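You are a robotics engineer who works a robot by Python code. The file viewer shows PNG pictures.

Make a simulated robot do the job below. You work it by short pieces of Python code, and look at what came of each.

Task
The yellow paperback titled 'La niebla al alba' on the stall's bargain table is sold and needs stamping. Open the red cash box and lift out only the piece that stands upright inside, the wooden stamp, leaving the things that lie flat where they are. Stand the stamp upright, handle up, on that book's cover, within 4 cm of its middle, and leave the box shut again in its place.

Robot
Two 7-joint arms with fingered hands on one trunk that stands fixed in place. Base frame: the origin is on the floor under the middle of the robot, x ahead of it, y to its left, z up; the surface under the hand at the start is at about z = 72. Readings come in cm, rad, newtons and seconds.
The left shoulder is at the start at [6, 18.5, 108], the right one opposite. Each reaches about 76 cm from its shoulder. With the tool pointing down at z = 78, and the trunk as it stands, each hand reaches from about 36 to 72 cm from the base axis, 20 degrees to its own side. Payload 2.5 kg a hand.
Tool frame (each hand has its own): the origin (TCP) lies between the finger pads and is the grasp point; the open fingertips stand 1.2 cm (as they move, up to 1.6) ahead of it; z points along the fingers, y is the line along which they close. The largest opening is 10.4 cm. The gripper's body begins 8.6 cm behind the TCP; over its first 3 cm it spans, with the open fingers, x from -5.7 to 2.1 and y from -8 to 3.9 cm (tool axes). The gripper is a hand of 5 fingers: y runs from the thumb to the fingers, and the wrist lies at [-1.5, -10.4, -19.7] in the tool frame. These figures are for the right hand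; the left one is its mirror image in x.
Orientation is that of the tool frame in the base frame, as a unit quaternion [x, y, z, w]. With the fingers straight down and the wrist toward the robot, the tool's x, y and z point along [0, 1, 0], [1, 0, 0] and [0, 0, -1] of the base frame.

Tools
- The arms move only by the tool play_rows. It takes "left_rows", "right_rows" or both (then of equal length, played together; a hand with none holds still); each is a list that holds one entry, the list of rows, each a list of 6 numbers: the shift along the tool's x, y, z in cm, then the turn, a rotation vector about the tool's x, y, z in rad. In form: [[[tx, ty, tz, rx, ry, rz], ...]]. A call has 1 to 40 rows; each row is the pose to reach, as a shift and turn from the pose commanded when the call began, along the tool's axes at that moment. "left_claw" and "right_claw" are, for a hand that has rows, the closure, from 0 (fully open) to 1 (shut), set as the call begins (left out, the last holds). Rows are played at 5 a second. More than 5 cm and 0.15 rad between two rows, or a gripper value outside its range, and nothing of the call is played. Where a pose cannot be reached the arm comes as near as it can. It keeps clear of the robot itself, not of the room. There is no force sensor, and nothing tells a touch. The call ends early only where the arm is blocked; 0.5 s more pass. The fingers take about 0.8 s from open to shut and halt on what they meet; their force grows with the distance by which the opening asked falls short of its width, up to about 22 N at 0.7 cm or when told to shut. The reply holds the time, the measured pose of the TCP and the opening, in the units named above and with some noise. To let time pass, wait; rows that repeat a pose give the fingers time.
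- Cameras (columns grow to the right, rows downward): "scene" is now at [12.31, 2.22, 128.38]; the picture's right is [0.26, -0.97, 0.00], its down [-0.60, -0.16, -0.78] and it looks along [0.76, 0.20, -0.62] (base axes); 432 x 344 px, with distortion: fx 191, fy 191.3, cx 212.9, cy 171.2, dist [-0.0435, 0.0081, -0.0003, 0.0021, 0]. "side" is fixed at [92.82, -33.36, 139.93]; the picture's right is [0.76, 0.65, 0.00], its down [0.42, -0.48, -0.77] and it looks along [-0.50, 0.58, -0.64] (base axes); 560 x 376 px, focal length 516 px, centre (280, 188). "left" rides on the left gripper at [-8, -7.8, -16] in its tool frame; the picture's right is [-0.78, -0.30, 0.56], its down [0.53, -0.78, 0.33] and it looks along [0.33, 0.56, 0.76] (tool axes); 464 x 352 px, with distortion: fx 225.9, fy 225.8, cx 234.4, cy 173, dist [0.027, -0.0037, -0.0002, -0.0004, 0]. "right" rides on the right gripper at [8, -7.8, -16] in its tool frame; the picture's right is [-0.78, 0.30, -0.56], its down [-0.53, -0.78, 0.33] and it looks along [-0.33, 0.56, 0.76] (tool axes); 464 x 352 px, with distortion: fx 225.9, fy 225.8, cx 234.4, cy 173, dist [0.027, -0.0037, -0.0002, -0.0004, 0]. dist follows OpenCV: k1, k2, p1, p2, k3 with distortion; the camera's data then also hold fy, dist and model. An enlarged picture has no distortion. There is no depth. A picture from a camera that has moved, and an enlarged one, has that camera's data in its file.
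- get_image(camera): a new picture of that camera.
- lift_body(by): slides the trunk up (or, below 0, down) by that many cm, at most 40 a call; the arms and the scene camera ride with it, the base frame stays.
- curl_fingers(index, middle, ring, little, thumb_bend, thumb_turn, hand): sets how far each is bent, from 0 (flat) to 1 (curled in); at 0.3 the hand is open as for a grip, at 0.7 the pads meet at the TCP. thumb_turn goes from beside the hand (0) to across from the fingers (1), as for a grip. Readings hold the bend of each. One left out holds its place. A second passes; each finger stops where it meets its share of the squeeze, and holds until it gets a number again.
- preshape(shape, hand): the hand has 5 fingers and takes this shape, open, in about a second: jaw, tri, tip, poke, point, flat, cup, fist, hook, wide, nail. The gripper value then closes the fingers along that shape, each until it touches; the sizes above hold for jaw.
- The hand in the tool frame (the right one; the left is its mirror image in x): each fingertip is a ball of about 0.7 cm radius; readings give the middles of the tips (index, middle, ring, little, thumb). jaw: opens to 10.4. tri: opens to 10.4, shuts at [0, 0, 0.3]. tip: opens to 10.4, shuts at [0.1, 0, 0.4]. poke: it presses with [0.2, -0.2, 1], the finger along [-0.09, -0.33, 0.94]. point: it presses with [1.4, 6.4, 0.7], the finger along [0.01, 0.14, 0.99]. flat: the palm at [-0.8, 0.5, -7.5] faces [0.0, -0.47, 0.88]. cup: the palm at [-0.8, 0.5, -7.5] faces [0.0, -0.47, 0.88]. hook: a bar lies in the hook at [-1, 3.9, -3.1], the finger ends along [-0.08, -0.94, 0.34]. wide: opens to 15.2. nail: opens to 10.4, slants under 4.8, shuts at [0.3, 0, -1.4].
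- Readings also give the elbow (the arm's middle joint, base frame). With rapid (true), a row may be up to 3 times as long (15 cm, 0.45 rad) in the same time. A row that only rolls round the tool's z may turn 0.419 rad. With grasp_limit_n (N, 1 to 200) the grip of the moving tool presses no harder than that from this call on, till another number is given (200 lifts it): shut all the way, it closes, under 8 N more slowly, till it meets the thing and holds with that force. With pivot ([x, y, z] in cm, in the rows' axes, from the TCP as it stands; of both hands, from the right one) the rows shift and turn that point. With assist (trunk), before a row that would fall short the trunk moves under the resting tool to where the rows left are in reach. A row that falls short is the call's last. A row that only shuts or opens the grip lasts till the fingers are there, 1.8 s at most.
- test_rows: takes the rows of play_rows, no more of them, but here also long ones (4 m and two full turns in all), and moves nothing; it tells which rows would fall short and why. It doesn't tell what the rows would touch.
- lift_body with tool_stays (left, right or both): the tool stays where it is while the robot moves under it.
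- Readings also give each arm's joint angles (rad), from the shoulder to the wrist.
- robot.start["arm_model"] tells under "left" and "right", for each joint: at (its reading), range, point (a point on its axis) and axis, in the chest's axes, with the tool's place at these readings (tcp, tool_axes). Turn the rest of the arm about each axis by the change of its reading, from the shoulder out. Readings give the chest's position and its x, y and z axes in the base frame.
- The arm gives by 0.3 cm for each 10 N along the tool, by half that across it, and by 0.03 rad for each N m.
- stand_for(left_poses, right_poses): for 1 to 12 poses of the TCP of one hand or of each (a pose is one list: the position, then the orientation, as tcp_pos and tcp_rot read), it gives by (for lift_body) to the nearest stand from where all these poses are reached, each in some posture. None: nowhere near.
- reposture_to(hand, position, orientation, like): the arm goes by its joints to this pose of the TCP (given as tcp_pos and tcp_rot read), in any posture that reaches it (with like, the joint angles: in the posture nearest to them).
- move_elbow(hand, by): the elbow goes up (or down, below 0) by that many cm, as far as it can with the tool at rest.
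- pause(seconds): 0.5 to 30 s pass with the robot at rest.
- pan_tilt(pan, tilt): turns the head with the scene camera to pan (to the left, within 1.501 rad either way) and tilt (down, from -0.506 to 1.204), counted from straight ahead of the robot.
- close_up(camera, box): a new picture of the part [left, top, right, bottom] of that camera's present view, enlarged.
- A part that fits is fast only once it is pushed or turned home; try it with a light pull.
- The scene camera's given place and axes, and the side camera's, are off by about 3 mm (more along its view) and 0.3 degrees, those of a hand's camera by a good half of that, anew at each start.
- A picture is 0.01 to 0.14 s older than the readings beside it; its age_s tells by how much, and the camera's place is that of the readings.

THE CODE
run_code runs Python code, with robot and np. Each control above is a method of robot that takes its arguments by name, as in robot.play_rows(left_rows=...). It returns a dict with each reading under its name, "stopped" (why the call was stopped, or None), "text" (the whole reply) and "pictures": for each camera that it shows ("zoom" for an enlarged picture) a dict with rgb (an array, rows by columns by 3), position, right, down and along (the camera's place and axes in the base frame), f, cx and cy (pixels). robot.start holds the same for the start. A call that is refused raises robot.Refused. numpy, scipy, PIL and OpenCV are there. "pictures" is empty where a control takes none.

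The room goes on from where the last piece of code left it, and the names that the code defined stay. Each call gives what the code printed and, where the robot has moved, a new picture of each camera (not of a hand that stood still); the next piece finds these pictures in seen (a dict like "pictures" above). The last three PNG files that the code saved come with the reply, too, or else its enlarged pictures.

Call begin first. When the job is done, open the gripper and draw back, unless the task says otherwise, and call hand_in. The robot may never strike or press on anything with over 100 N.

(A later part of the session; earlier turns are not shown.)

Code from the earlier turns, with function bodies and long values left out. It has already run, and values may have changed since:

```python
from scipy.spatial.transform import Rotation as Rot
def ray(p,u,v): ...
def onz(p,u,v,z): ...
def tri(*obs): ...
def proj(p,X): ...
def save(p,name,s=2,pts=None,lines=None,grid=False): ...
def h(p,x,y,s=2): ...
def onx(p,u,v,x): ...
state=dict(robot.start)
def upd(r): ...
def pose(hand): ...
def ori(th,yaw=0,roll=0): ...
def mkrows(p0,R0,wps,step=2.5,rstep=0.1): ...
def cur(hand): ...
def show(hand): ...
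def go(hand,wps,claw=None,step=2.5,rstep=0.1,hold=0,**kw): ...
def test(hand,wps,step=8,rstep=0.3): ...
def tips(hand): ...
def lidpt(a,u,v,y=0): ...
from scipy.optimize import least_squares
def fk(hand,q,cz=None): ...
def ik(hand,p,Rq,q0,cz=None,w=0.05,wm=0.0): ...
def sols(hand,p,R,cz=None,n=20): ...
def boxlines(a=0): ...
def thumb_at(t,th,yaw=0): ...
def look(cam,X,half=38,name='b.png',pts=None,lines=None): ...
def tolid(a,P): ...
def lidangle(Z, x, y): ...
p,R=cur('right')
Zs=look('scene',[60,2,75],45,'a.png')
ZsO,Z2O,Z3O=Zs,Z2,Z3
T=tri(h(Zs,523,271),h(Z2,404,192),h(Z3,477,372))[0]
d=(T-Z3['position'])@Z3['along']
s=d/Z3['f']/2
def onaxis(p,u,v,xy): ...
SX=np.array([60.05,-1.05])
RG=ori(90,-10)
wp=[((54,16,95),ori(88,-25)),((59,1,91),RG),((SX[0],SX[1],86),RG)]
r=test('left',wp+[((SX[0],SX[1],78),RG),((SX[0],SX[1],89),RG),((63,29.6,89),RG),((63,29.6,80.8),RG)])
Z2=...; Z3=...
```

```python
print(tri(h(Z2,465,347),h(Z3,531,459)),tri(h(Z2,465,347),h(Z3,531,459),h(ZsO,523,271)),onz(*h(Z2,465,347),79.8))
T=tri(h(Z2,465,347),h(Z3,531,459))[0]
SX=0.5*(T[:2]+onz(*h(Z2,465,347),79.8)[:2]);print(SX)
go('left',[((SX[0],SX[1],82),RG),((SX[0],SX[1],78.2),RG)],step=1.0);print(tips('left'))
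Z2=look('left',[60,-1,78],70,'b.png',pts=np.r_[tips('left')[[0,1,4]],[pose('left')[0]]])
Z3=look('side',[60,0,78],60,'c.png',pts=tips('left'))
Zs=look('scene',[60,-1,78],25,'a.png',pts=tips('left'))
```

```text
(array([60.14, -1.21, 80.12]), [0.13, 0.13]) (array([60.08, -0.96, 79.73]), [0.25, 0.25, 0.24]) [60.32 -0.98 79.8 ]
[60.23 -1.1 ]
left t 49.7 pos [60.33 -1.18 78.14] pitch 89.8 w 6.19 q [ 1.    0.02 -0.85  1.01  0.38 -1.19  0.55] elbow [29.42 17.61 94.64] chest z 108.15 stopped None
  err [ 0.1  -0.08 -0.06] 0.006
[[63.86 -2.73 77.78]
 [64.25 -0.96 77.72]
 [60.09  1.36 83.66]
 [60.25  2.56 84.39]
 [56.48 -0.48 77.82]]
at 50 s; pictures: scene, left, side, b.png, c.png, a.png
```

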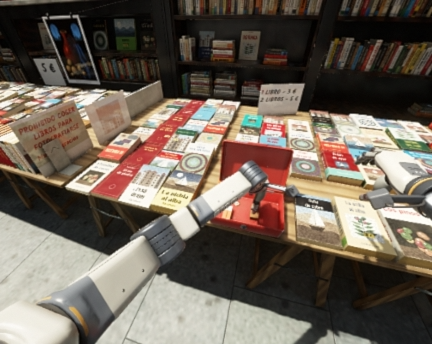

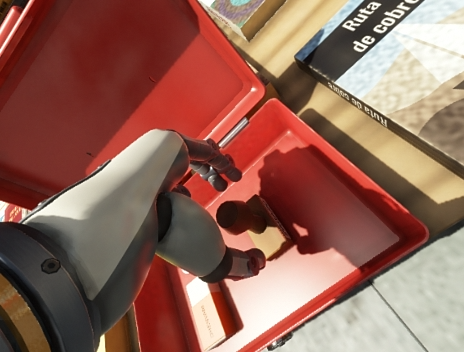

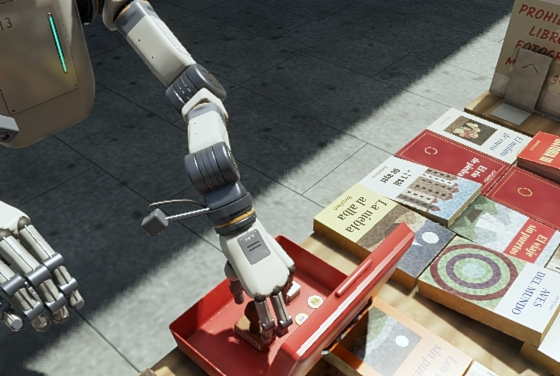

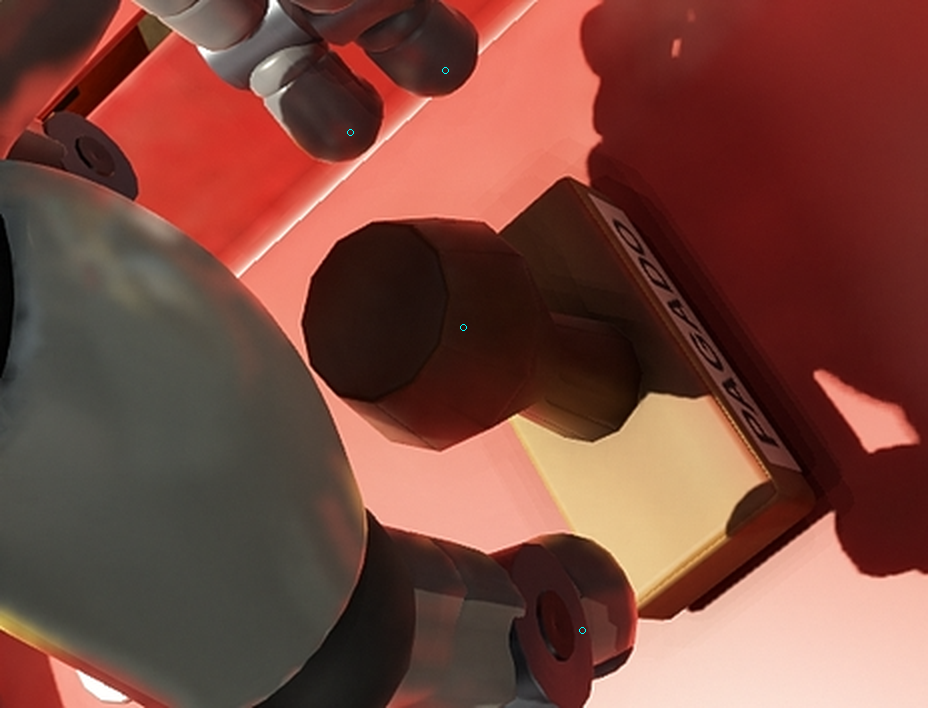

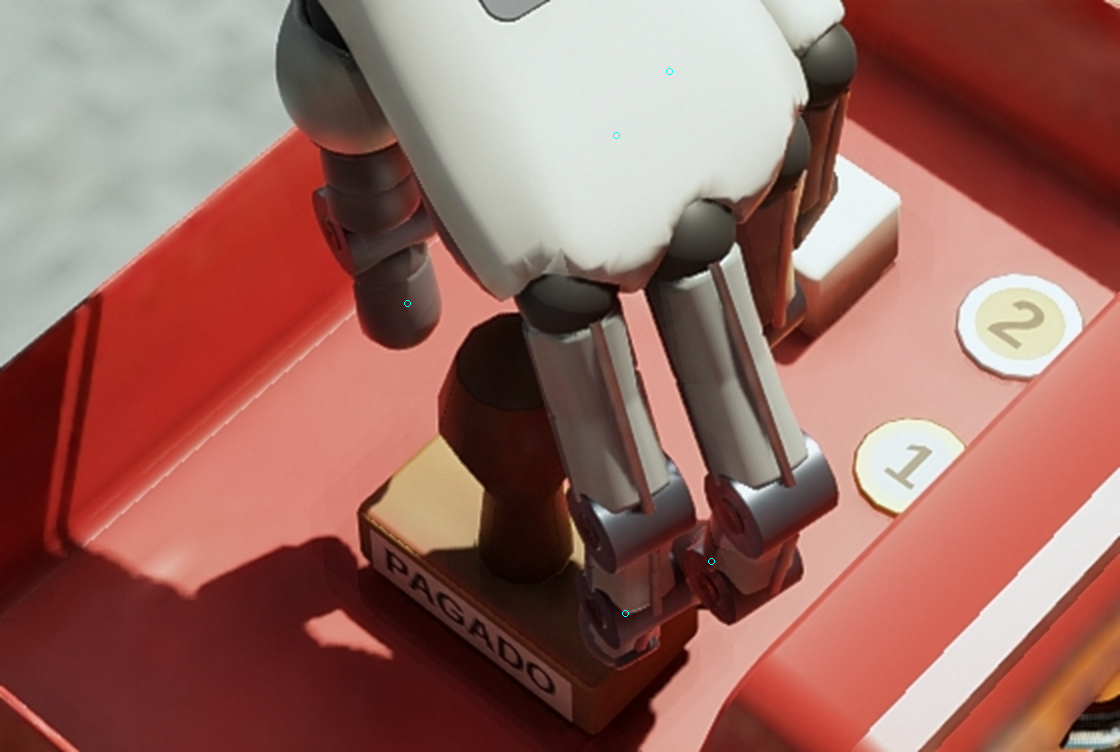

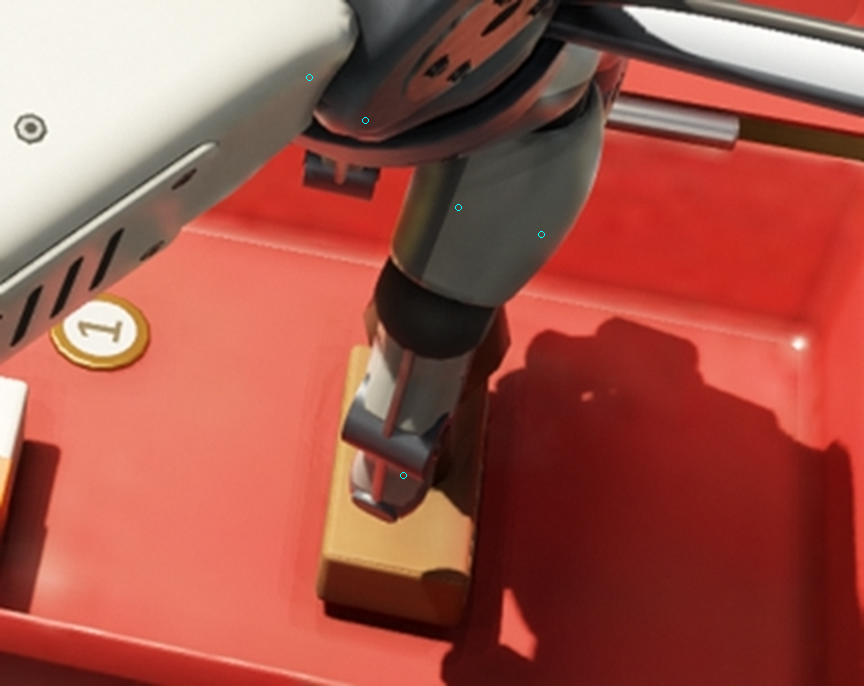

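```python
p,R=cur('left');p=p+np.array([-0.1,0.08,0])
go('left',[(p,R)],hold=1)
go('left',[(p,R)],claw=1.0,grasp_limit_n=7,hold=6);print(state['left_fingertips'],state['left_bend'])
Z2=look('left',[60,-1,78],70,'b.png')
Z3=look('side',[60,0,78],60,'c.png')
```

```text
left t 50.3 pos [60.14 -1.07 78.04] pitch 89.7 w 6.19 q [ 1.    0.03 -0.85  1.03  0.38 -1.19  0.55] elbow [29.55 17.62 94.59] chest z 108.15 stopped None
  err [ 0.01 -0.05 -0.16] 0.006
left t 53.6 pos [60.15 -1.07 78.02] pitch 89.7 w 1.21 q [ 1.    0.03 -0.85  1.03  0.38 -1.19  0.55] elbow [29.55 17.62 94.59] chest z 108.15 stopped None
  err [ 0.02 -0.05 -0.18] 0.006
[[-0.76, 0.74, 0.3], [0.91, 1.11, 0.33], [2.48, -0.65, -6.51], [3.69, -0.57, -6.98], [-0.15, -1.32, 0.23]] [0.7, 0.68, 1.0, 1.0, 0.64, 1.0]
at 54 s; pictures: scene, left, side, b.png, c.png
```

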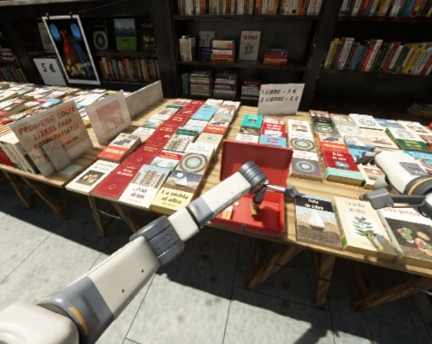

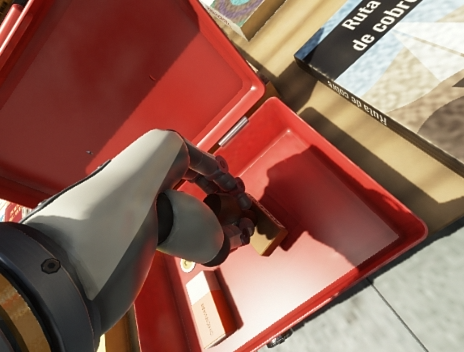

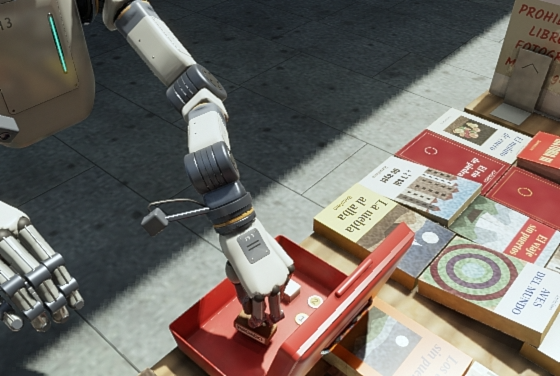

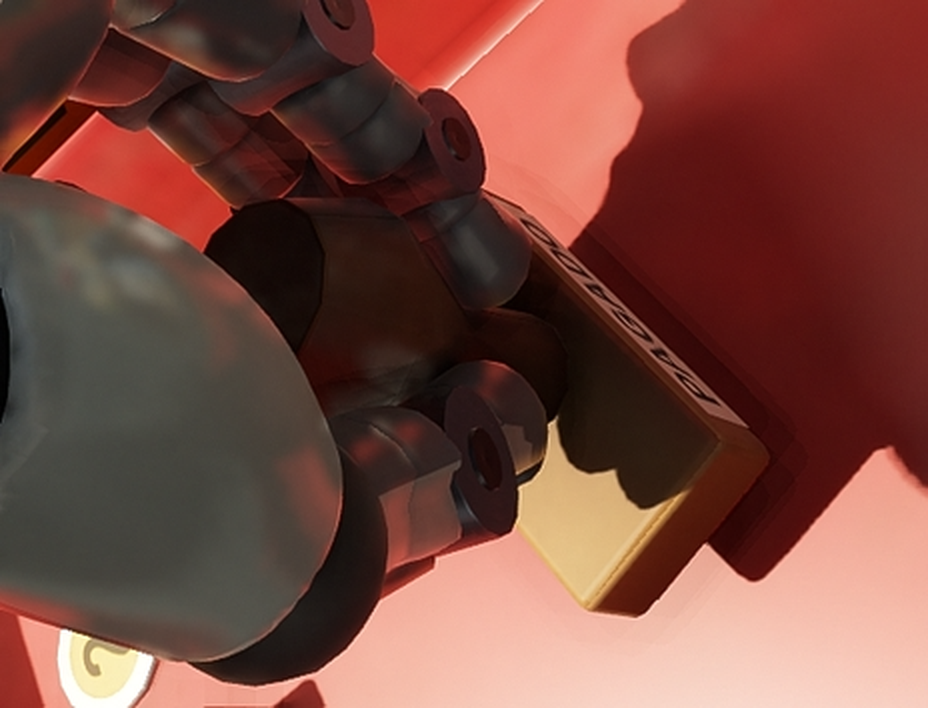

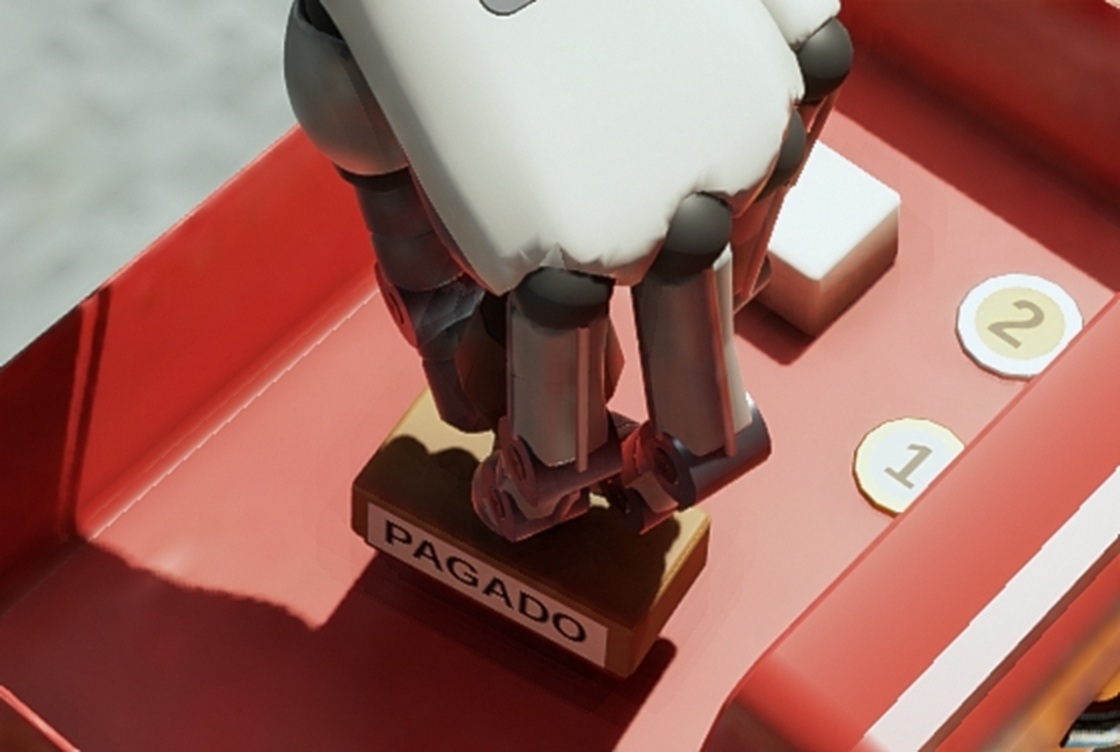

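```python
print('FR top',tri(h(Z2,733,432),h(Z3,354,486)),'FL top',tri(h(Z2,590,604),h(Z3,428,392)))
p,R=cur('left')
go('left',[(p+[0,0,3],R),(p+[0,0,10],R)],step=1.0);print(state['left_fingertips'])
c=pose('left')[0]+[0,0,-2]
Z2=look('left',c,70,'b.png')
Z3=look('side',c,50,'c.png')
Zs=look('scene',c,25,'a.png')
```

```text
FR top (array([57.7 , -3.09, 76.26]), [0.12, 0.12]) FL top (array([57.13, -0.41, 76.09]), [0.32, 0.32])
left t 56.0 pos [60.4  -1.04 88.09] pitch 89.8 w 0.89 q [ 1.17  0.03 -0.8   1.11  0.48 -1.42  0.53] elbow [31.6  17.96 98.77] chest z 108.08 stopped None
  err [ 0.27 -0.02 -0.11] 0.005
[[-0.85, 0.49, 0.37], [0.92, 1.05, 0.44], [2.53, -0.41, -6.6], [3.74, -0.62, -7.13], [-0.04, -1.23, 0.21]]
at 56 s; pictures: scene, left, side, b.png, c.png, a.png
```

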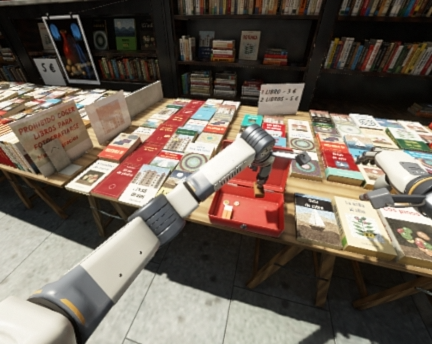

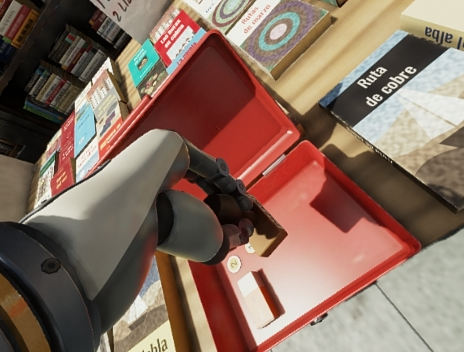

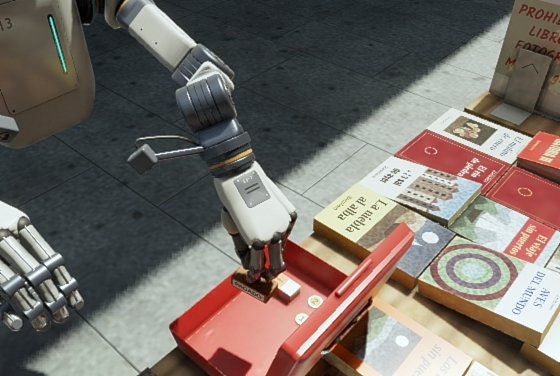

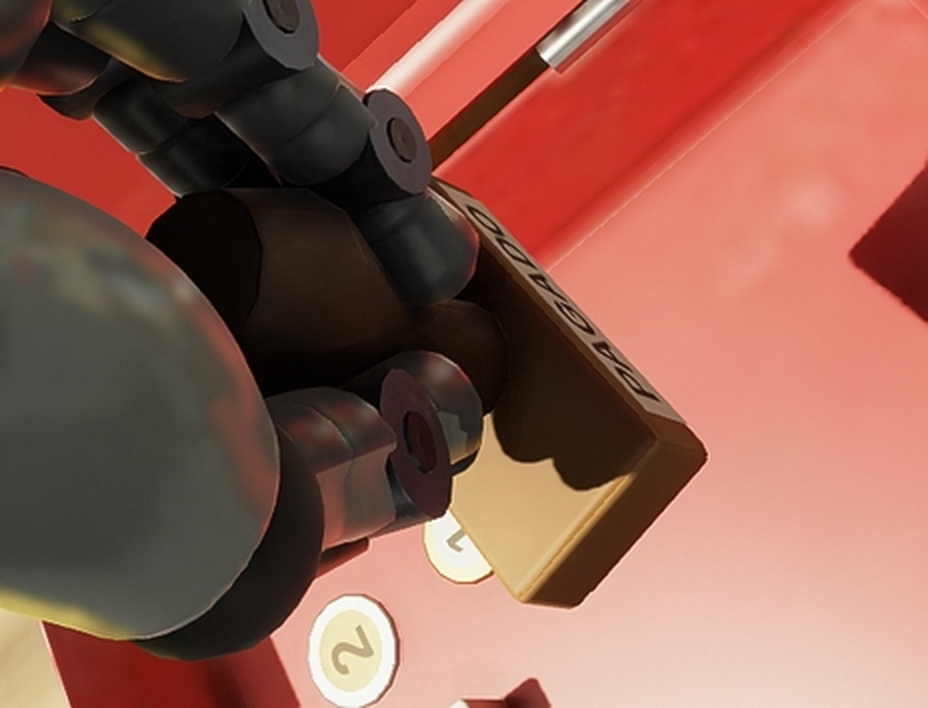

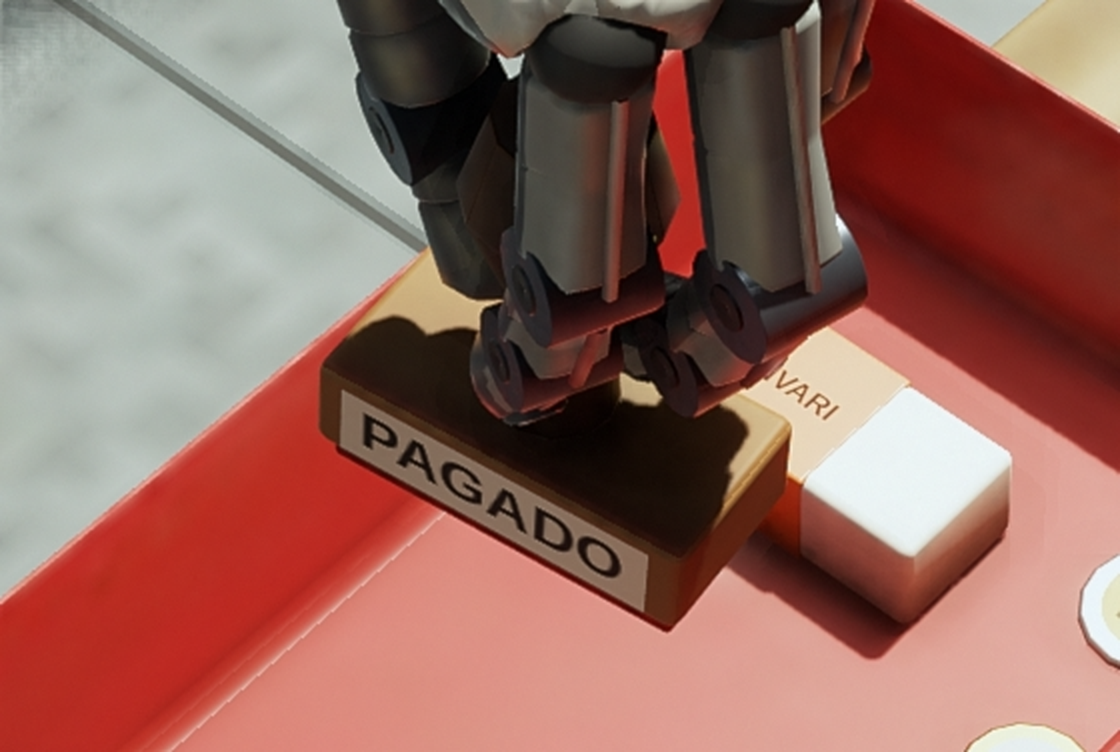

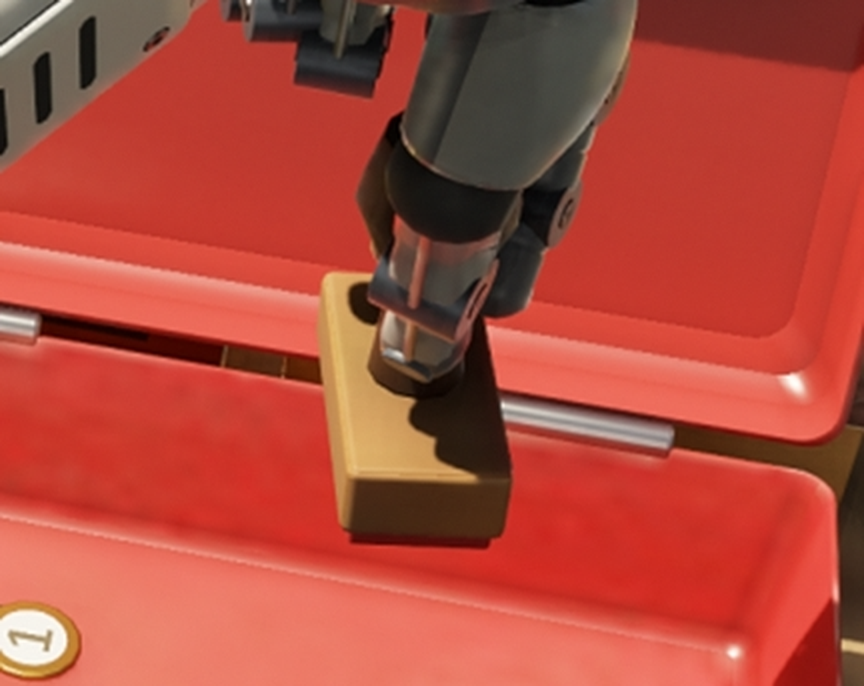

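```python
def fitblock(obs,x0,dims=None):
    cams=list({id(o[0]):o[0] for o in obs}.values())
    def f(x):
        R=Rot.from_rotvec(x[3:6]);Ld,Wd,Hd=x[6:9];res=[]
        for Z,px,py,(a,b,c) in obs:
            X=x[:3]+R.apply([a*Ld/2,b*Wd/2,-c*Hd]);k=[id(q) for q in cams].index(id(Z))
            d=(X-Z['position'])@Z['along'];e=((proj(Z,X)[0]+.5)*2-[px,py])*d/Z['f']/2
            res+=list((e-x[9+2*k:11+2*k])/0.05)
        res+=list(x[9:]/0.2)
        if dims is not None: res+=list((x[6:9]-dims)/0.03)
        return np.array(res)
    s=least_squares(f,np.r_[x0,0,0,0,6,2.7,1.6,np.zeros(2*len(cams))]);x=s.x
    return x[:3],Rot.from_rotvec(x[3:6]),x[6:9],np.sqrt(np.mean(s.fun**2))
FR,FL,BR,BL=(-1,-1),(-1,1),(1,-1),(1,1)
obs=[(Z2,660,432,FR+(0,)),(Z2,521,597,FL+(0,)),(Z2,707,455,FR+(1,)),(Z2,574,607,FL+(1,)),
(Z3,322,368,FR+(0,)),(Z3,683,560,BR+(0,)),(Z3,791,424,BL+(0,)),(Z3,321,434,FR+(1,)),(Z3,671,630,BR+(1,)),(Z3,786,497,BL+(1,)),
(Zs,511,480,FR+(0,)),(Zs,347,478,FL+(0,)),(Zs,324,272,BL+(0,)),(Zs,503,537,FR+(1,)),(Zs,343,531,FL+(1,))]
c,Rb,dm,e=fitblock(obs,[60,-1,86]);print(c,Rb.apply([0,0,1]),Rb.as_euler('zyx',degrees=True),dm,e)
p,R=pose('left');cT=R.inv().apply(c-p);RbT=R.inv()*Rb;print('in tool',cT)
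obs0=[(ZsO,533,438,FR+(0,)),(ZsO,456,421,FL+(0,)),(ZsO,471,305,BL+(0,)),(ZsO,529,461,FR+(1,)),(ZsO,454,444,FL+(1,)),
(Z2O,568,241,FR+(0,)),(Z2O,558,307,FL+(0,)),(Z2O,405,346,BL+(0,)),(Z2O,416,286,BR+(0,)),(Z2O,576,329,FL+(1,)),(Z2O,426,368,BL+(1,)),
(Z3O,371,471,FR+(0,)),(Z3O,527,590,BR+(0,)),(Z3O,597,522,BL+(0,)),(Z3O,374,503,FR+(1,)),(Z3O,527,620,BR+(1,)),(Z3O,596,553,BL+(1,))]
c0,Rb0,dm0,e0=fitblock(obs0,[60,-1,74.5]);print(c0,Rb0.apply([0,0,1]),Rb0.as_euler('zyx',degrees=True),dm0,e0)
```

```text
[60.32 -0.76 85.52] [0.04 0.07 1.  ] [ 9.2   2.06 -3.87] [5.88 2.89 1.41] 0.6804565940888414
in tool [ 0.26 -0.14  2.57]
[60.05 -1.02 74.46] [-0.01  0.01  1.  ] [ 0.6  -0.33 -0.47] [5.82 2.78 1.37] 0.7322426073629807
at 56 s; pictures: none, as the robot has not moved
```

```python
def level(R,RbT):
    a=(R*RbT).apply([0,0,1]);v=np.cross(a,[0,0,1]);return Rot.from_rotvec(v/np.linalg.norm(v)*np.arcsin(np.linalg.norm(v)))*R
RP=level(RG,RbT);BK=np.array([63.1,29.6])
pB=np.r_[BK,83]-RP.apply(cT);print(pB)
go('left',[((60.3,18,89),RG),((pB[0],pB[1],88.5),RP),(pB,RP)],step=1.5);print(state['left_fingertips'])
c=pose('left')[0]+[0,0,-2.5]
Z2=look('left',c,70,'b.png')
Z3=look('side',c,45,'c.png')
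Zs=look('scene',c,25,'a.png')
```

```text
[63.09 29.14 85.54]
left t 61.0 pos [63.08 29.15 85.67] pitch 85.4 w 0.84 q [ 1.07  0.58 -0.56  1.03  0.79 -1.21 -0.1 ] elbow [27.15 32.07 98.3 ] chest z 107.94 stopped None
  err [-0.01  0.01  0.13] 0.004
[[-0.97, 0.72, 0.43], [0.92, 1.01, 0.34], [2.42, -0.59, -6.2], [3.73, -0.73, -6.68], [-0.07, -1.41, 0.19]]
at 61 s; pictures: scene, left, side, b.png, c.png, a.png
```

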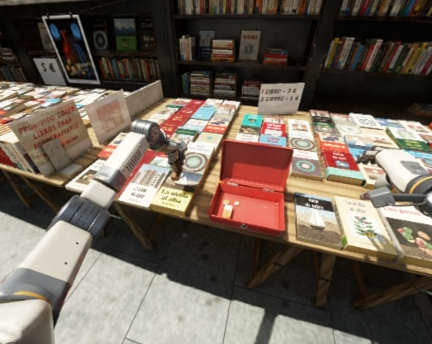

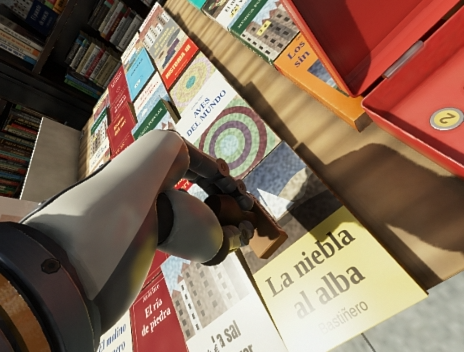

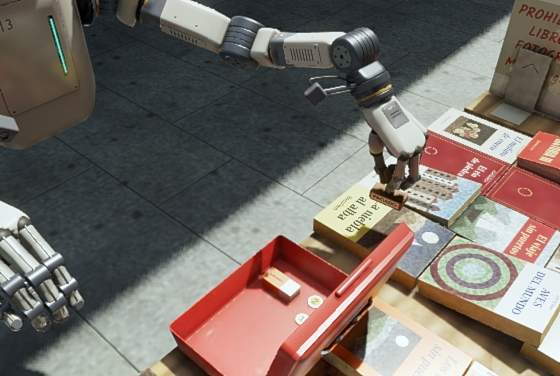

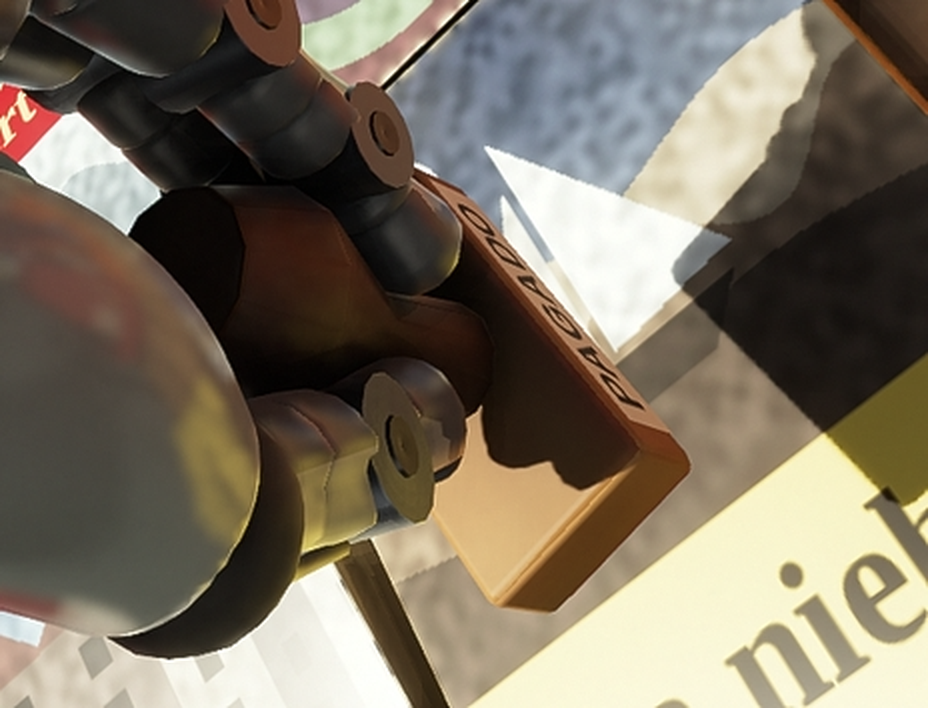

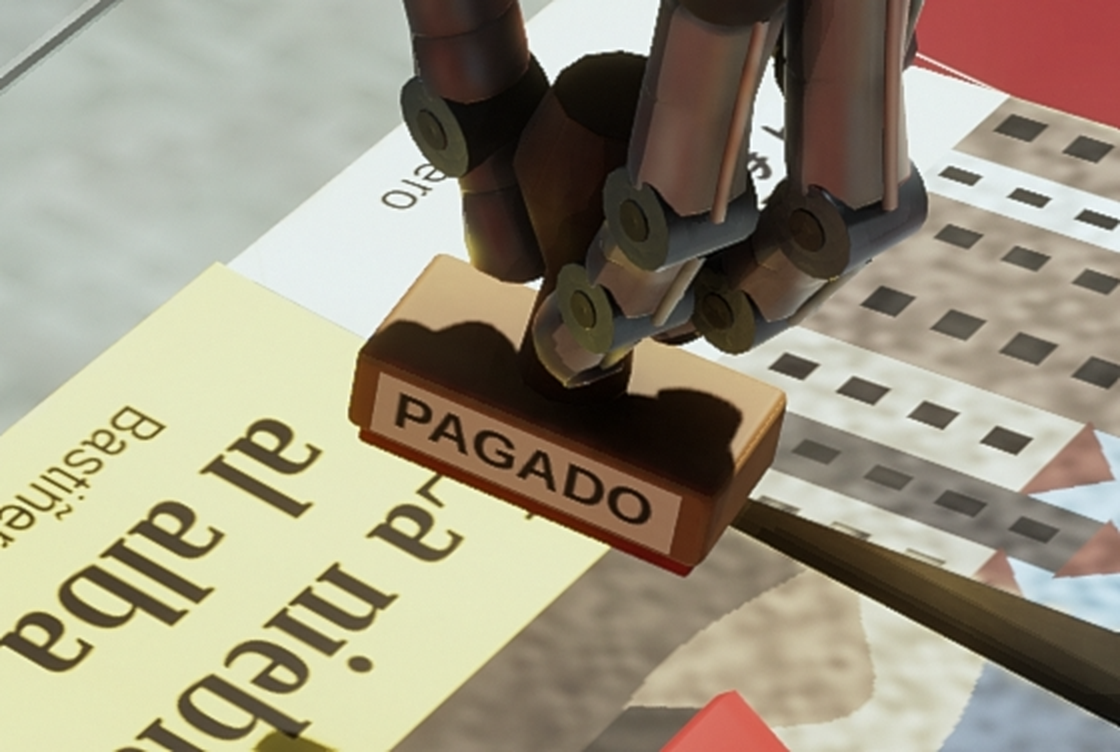

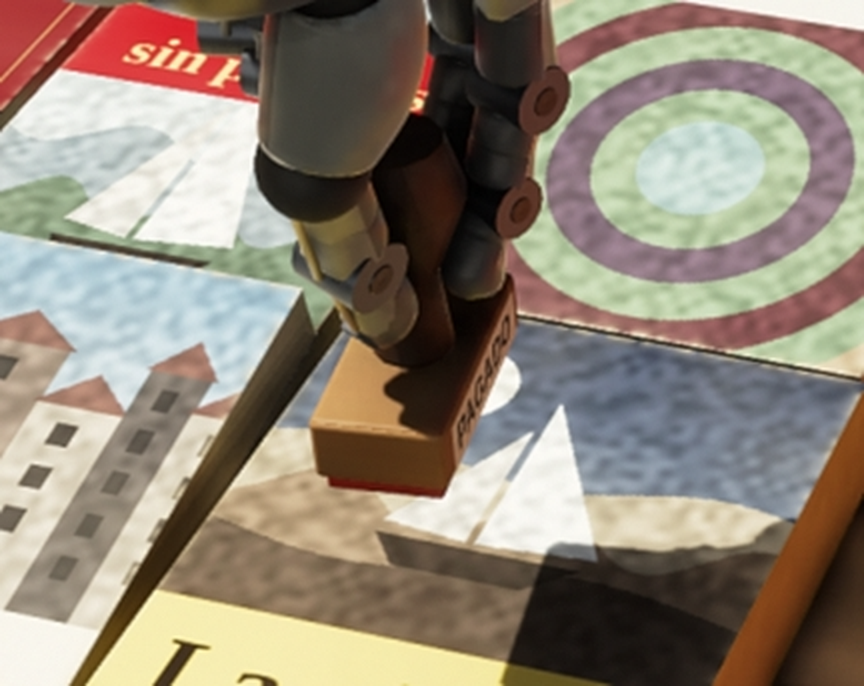

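```python
obs=[(Z2,641,443,FR+(0,)),(Z2,496,603,FL+(0,)),(Z2,690,467,FR+(1,)),(Z2,553,612,FL+(1,)),
(Z3,357,353,FR+(0,)),(Z3,716,499,BR+(0,)),(Z3,787,393,BL+(0,)),(Z3,438,254,FL+(0,)),(Z3,349,418,FR+(1,)),(Z3,699,568,BR+(1,)),(Z3,771,460,BL+(1,)),
(Zs,444,438,FR+(0,)),(Zs,310,424,FL+(0,)),(Zs,514,277,BR+(0,)),(Zs,446,487,FR+(1,)),(Zs,317,474,FL+(1,))]
c,Rb,dm,e=fitblock(obs,[63,29.6,83]);print(c,Rb.apply([0,0,1]),Rb.as_euler('zyx',degrees=True),dm,e)
p,R=pose('left');cT=R.inv().apply(c-p);RbT=R.inv()*Rb;print('in tool',cT)
print('sail tip',tri(h(Z2,486,147),h(Zs,562,404)),'sail R',tri(h(Z2,731,241),h(Zs,597,560)),'sail b',tri(h(Z2,619,349),h(Zs,478,545)))
print('i dot',tri(h(Z2,791,574),h(Z3,358,662)))
print('FL corner',onz(*h(Z3,217,263),75.3))
PL=robot.get_image(camera='left')['pictures']['left'];save(PL,'a.png',s=3,lines=[[[52.4,22.9,75.3],[52.6,36.6,75.3],[73.7,36.3,75.3],[73.5,22.6,75.3],[52.4,22.9,75.3]]],pts=[[63.1,29.6,75.3]])
```

```text
[63.09 29.6  83.19] [ 0.03 -0.02  1.  ] [7.65 1.95 1.27] [5.89 2.85 1.39] 0.5579009490740702
in tool [ 0.25 -0.14  2.51]
sail tip (array([70.49, 29.82, 75.76]), [0.21, 0.21]) sail R (array([65.37, 26.95, 75.66]), [0.2, 0.2]) sail b (array([65.38, 30.  , 75.38]), [0.22, 0.22])
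i dot (array([60.29, 29.31, 75.49]), [0.14, 0.14])
FL corner [52.46 36.47 75.3 ]
at 61 s; pictures: a.png
```

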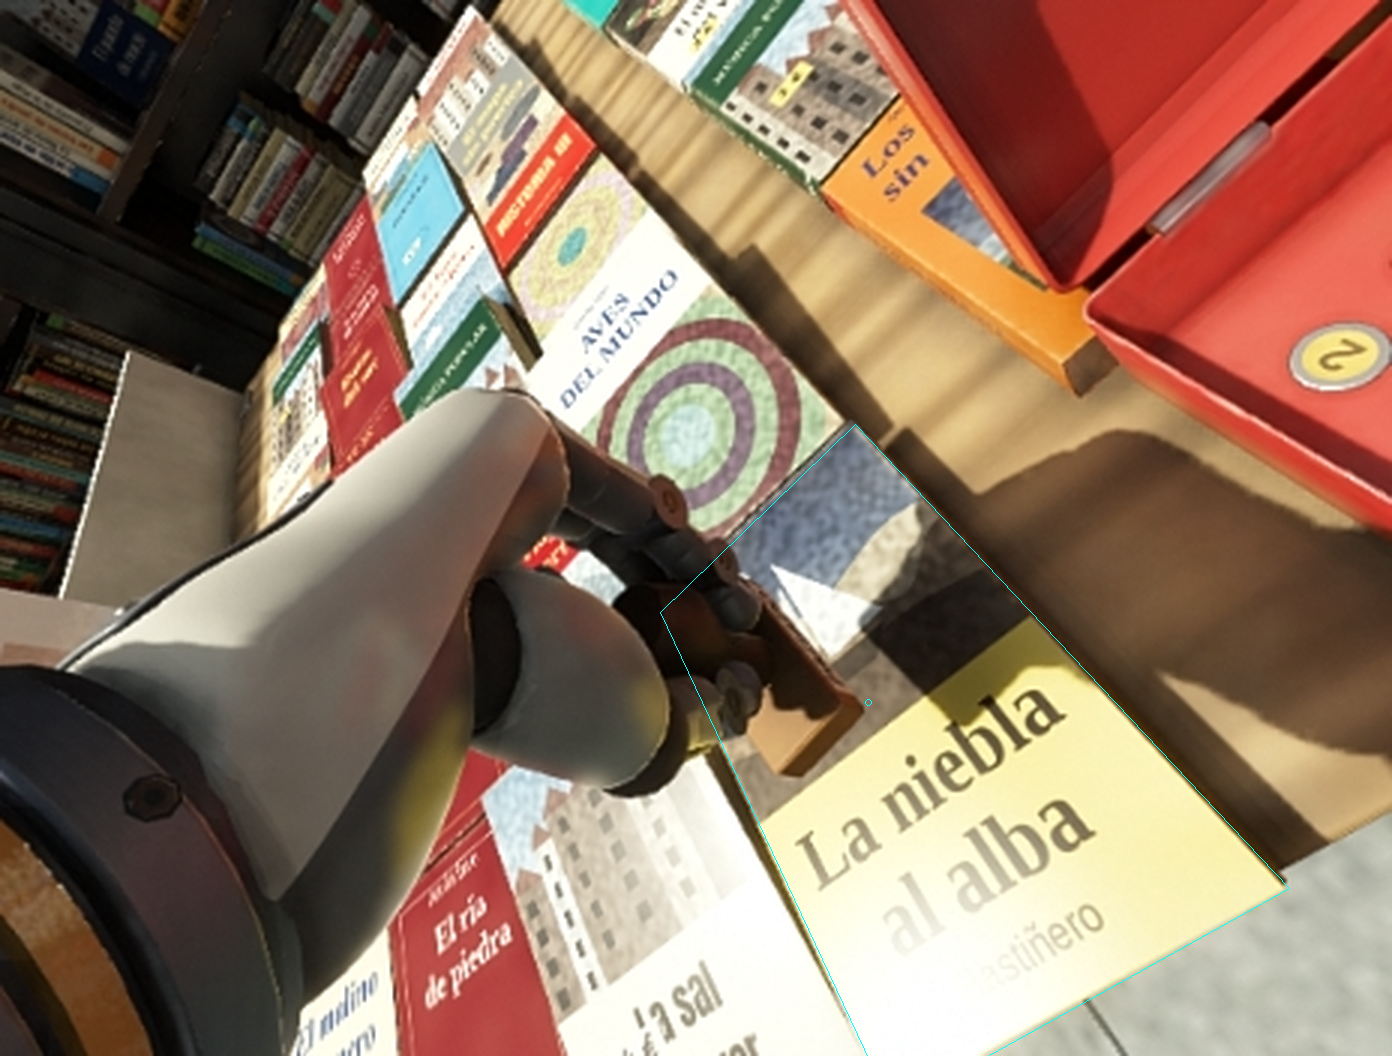

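```python
RP=level(R,RbT);BK=np.array([63.05,29.6])
def stamp_at(z): return (np.r_[BK,z]-RP.apply(cT),RP)
go('left',[stamp_at(80),stamp_at(77.8)],step=0.8);print(state['left_fingertips'])
c=pose('left')[0]+[0,0,-2.5]
Z2=look('left',c,70,'b.png')
Z3=look('side',c,45,'c.png')
Zs=look('scene',c,22,'a.png')
```

```text
left t 62.8 pos [63.02 29.21 80.15] pitch 85.0 w 0.91 q [ 0.94  0.58 -0.54  1.02  0.79 -1.05 -0.12] elbow [25.89 32.47 95.55] chest z 107.93 stopped None
  err [ 0.06  0.   -0.14] 0.004
[[-0.97, 0.72, 0.43], [0.92, 1.01, 0.34], [2.55, -0.68, -6.18], [3.73, -0.73, -6.68], [-0.13, -1.56, 0.3]]
at 63 s; pictures: scene, left, side, b.png, c.png, a.png
```

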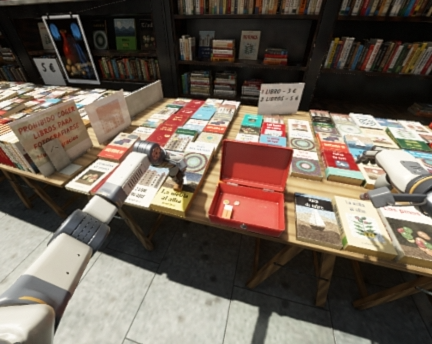

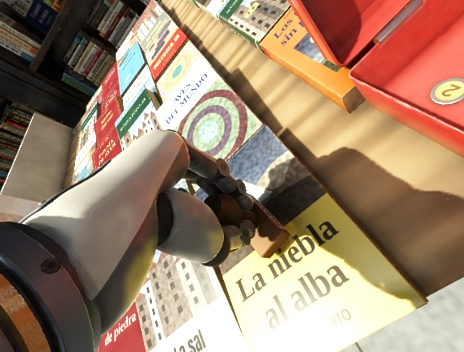

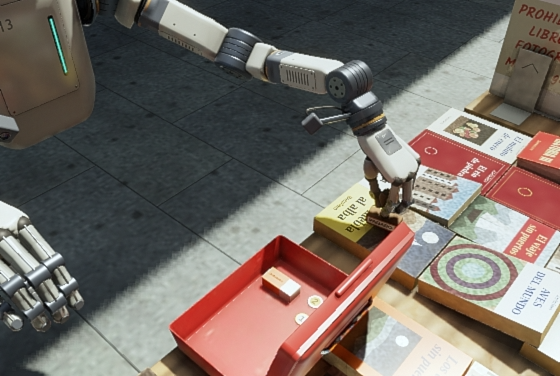

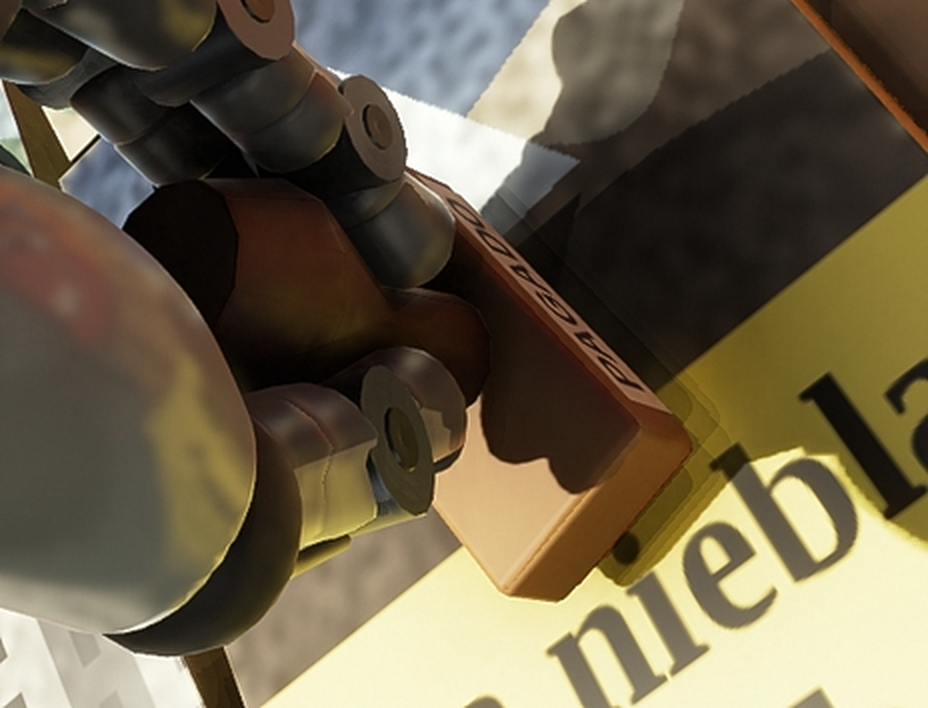

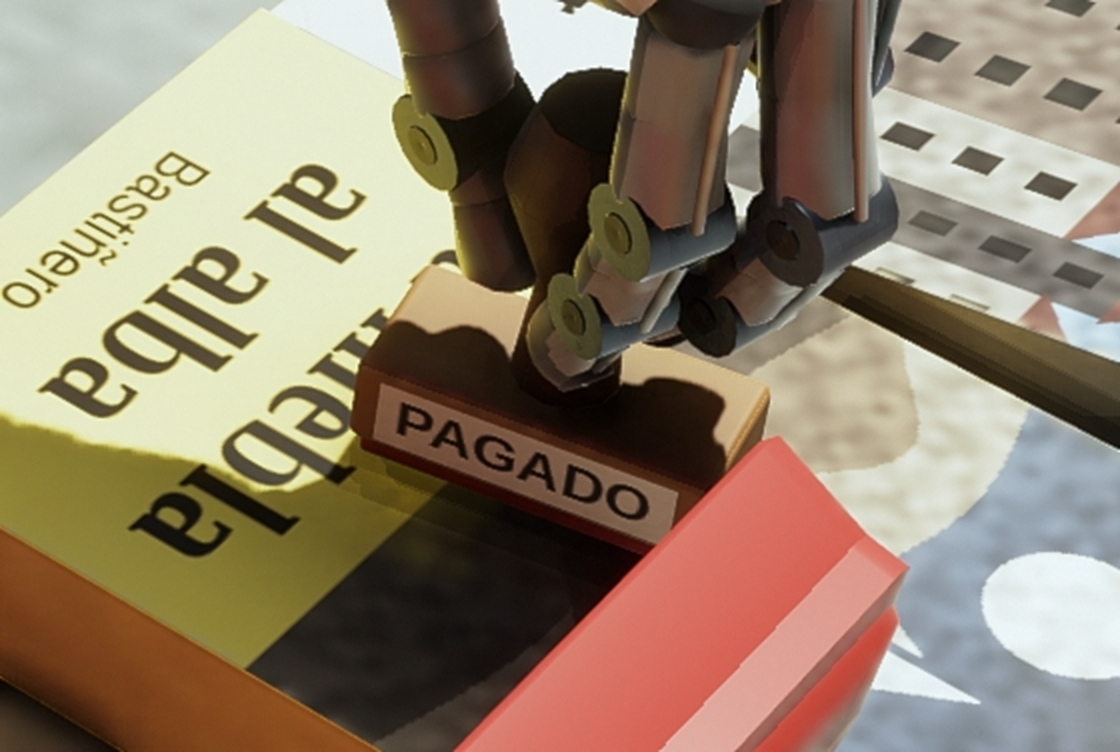

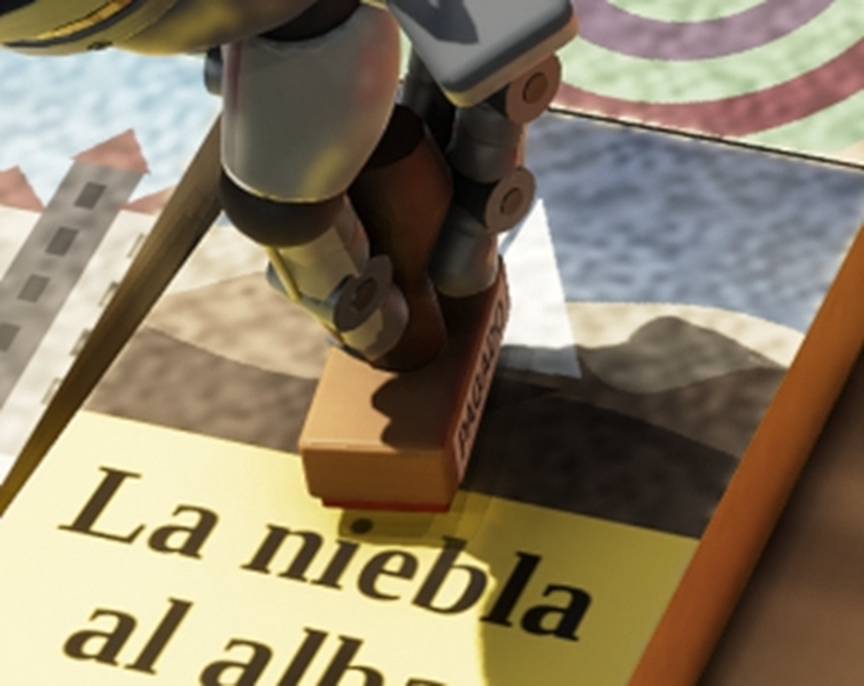

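```python
go('left',[stamp_at(77.15)],step=0.2);print(state['left_fingertips'])
c=pose('left')[0]+[0,0,-2.5]
Z2=look('left',c,70,'b.png')
Z3=look('side',c,45,'c.png')
Zs=look('scene',c,22,'a.png')
```

```text
left t 64.1 pos [63.07 29.33 79.7 ] pitch 85.0 w 0.77 q [ 0.93  0.57 -0.54  1.01  0.79 -1.04 -0.12] elbow [25.71 32.31 95.38] chest z 107.94 stopped None
  err [0.11 0.12 0.06] 0.003
[[-0.83, 0.58, 0.41], [0.82, 1.04, 0.34], [2.51, -0.65, -6.23], [3.57, -0.68, -6.82], [0.04, -1.42, 0.3]]
at 64 s; pictures: scene, left, side, b.png, c.png, a.png
```

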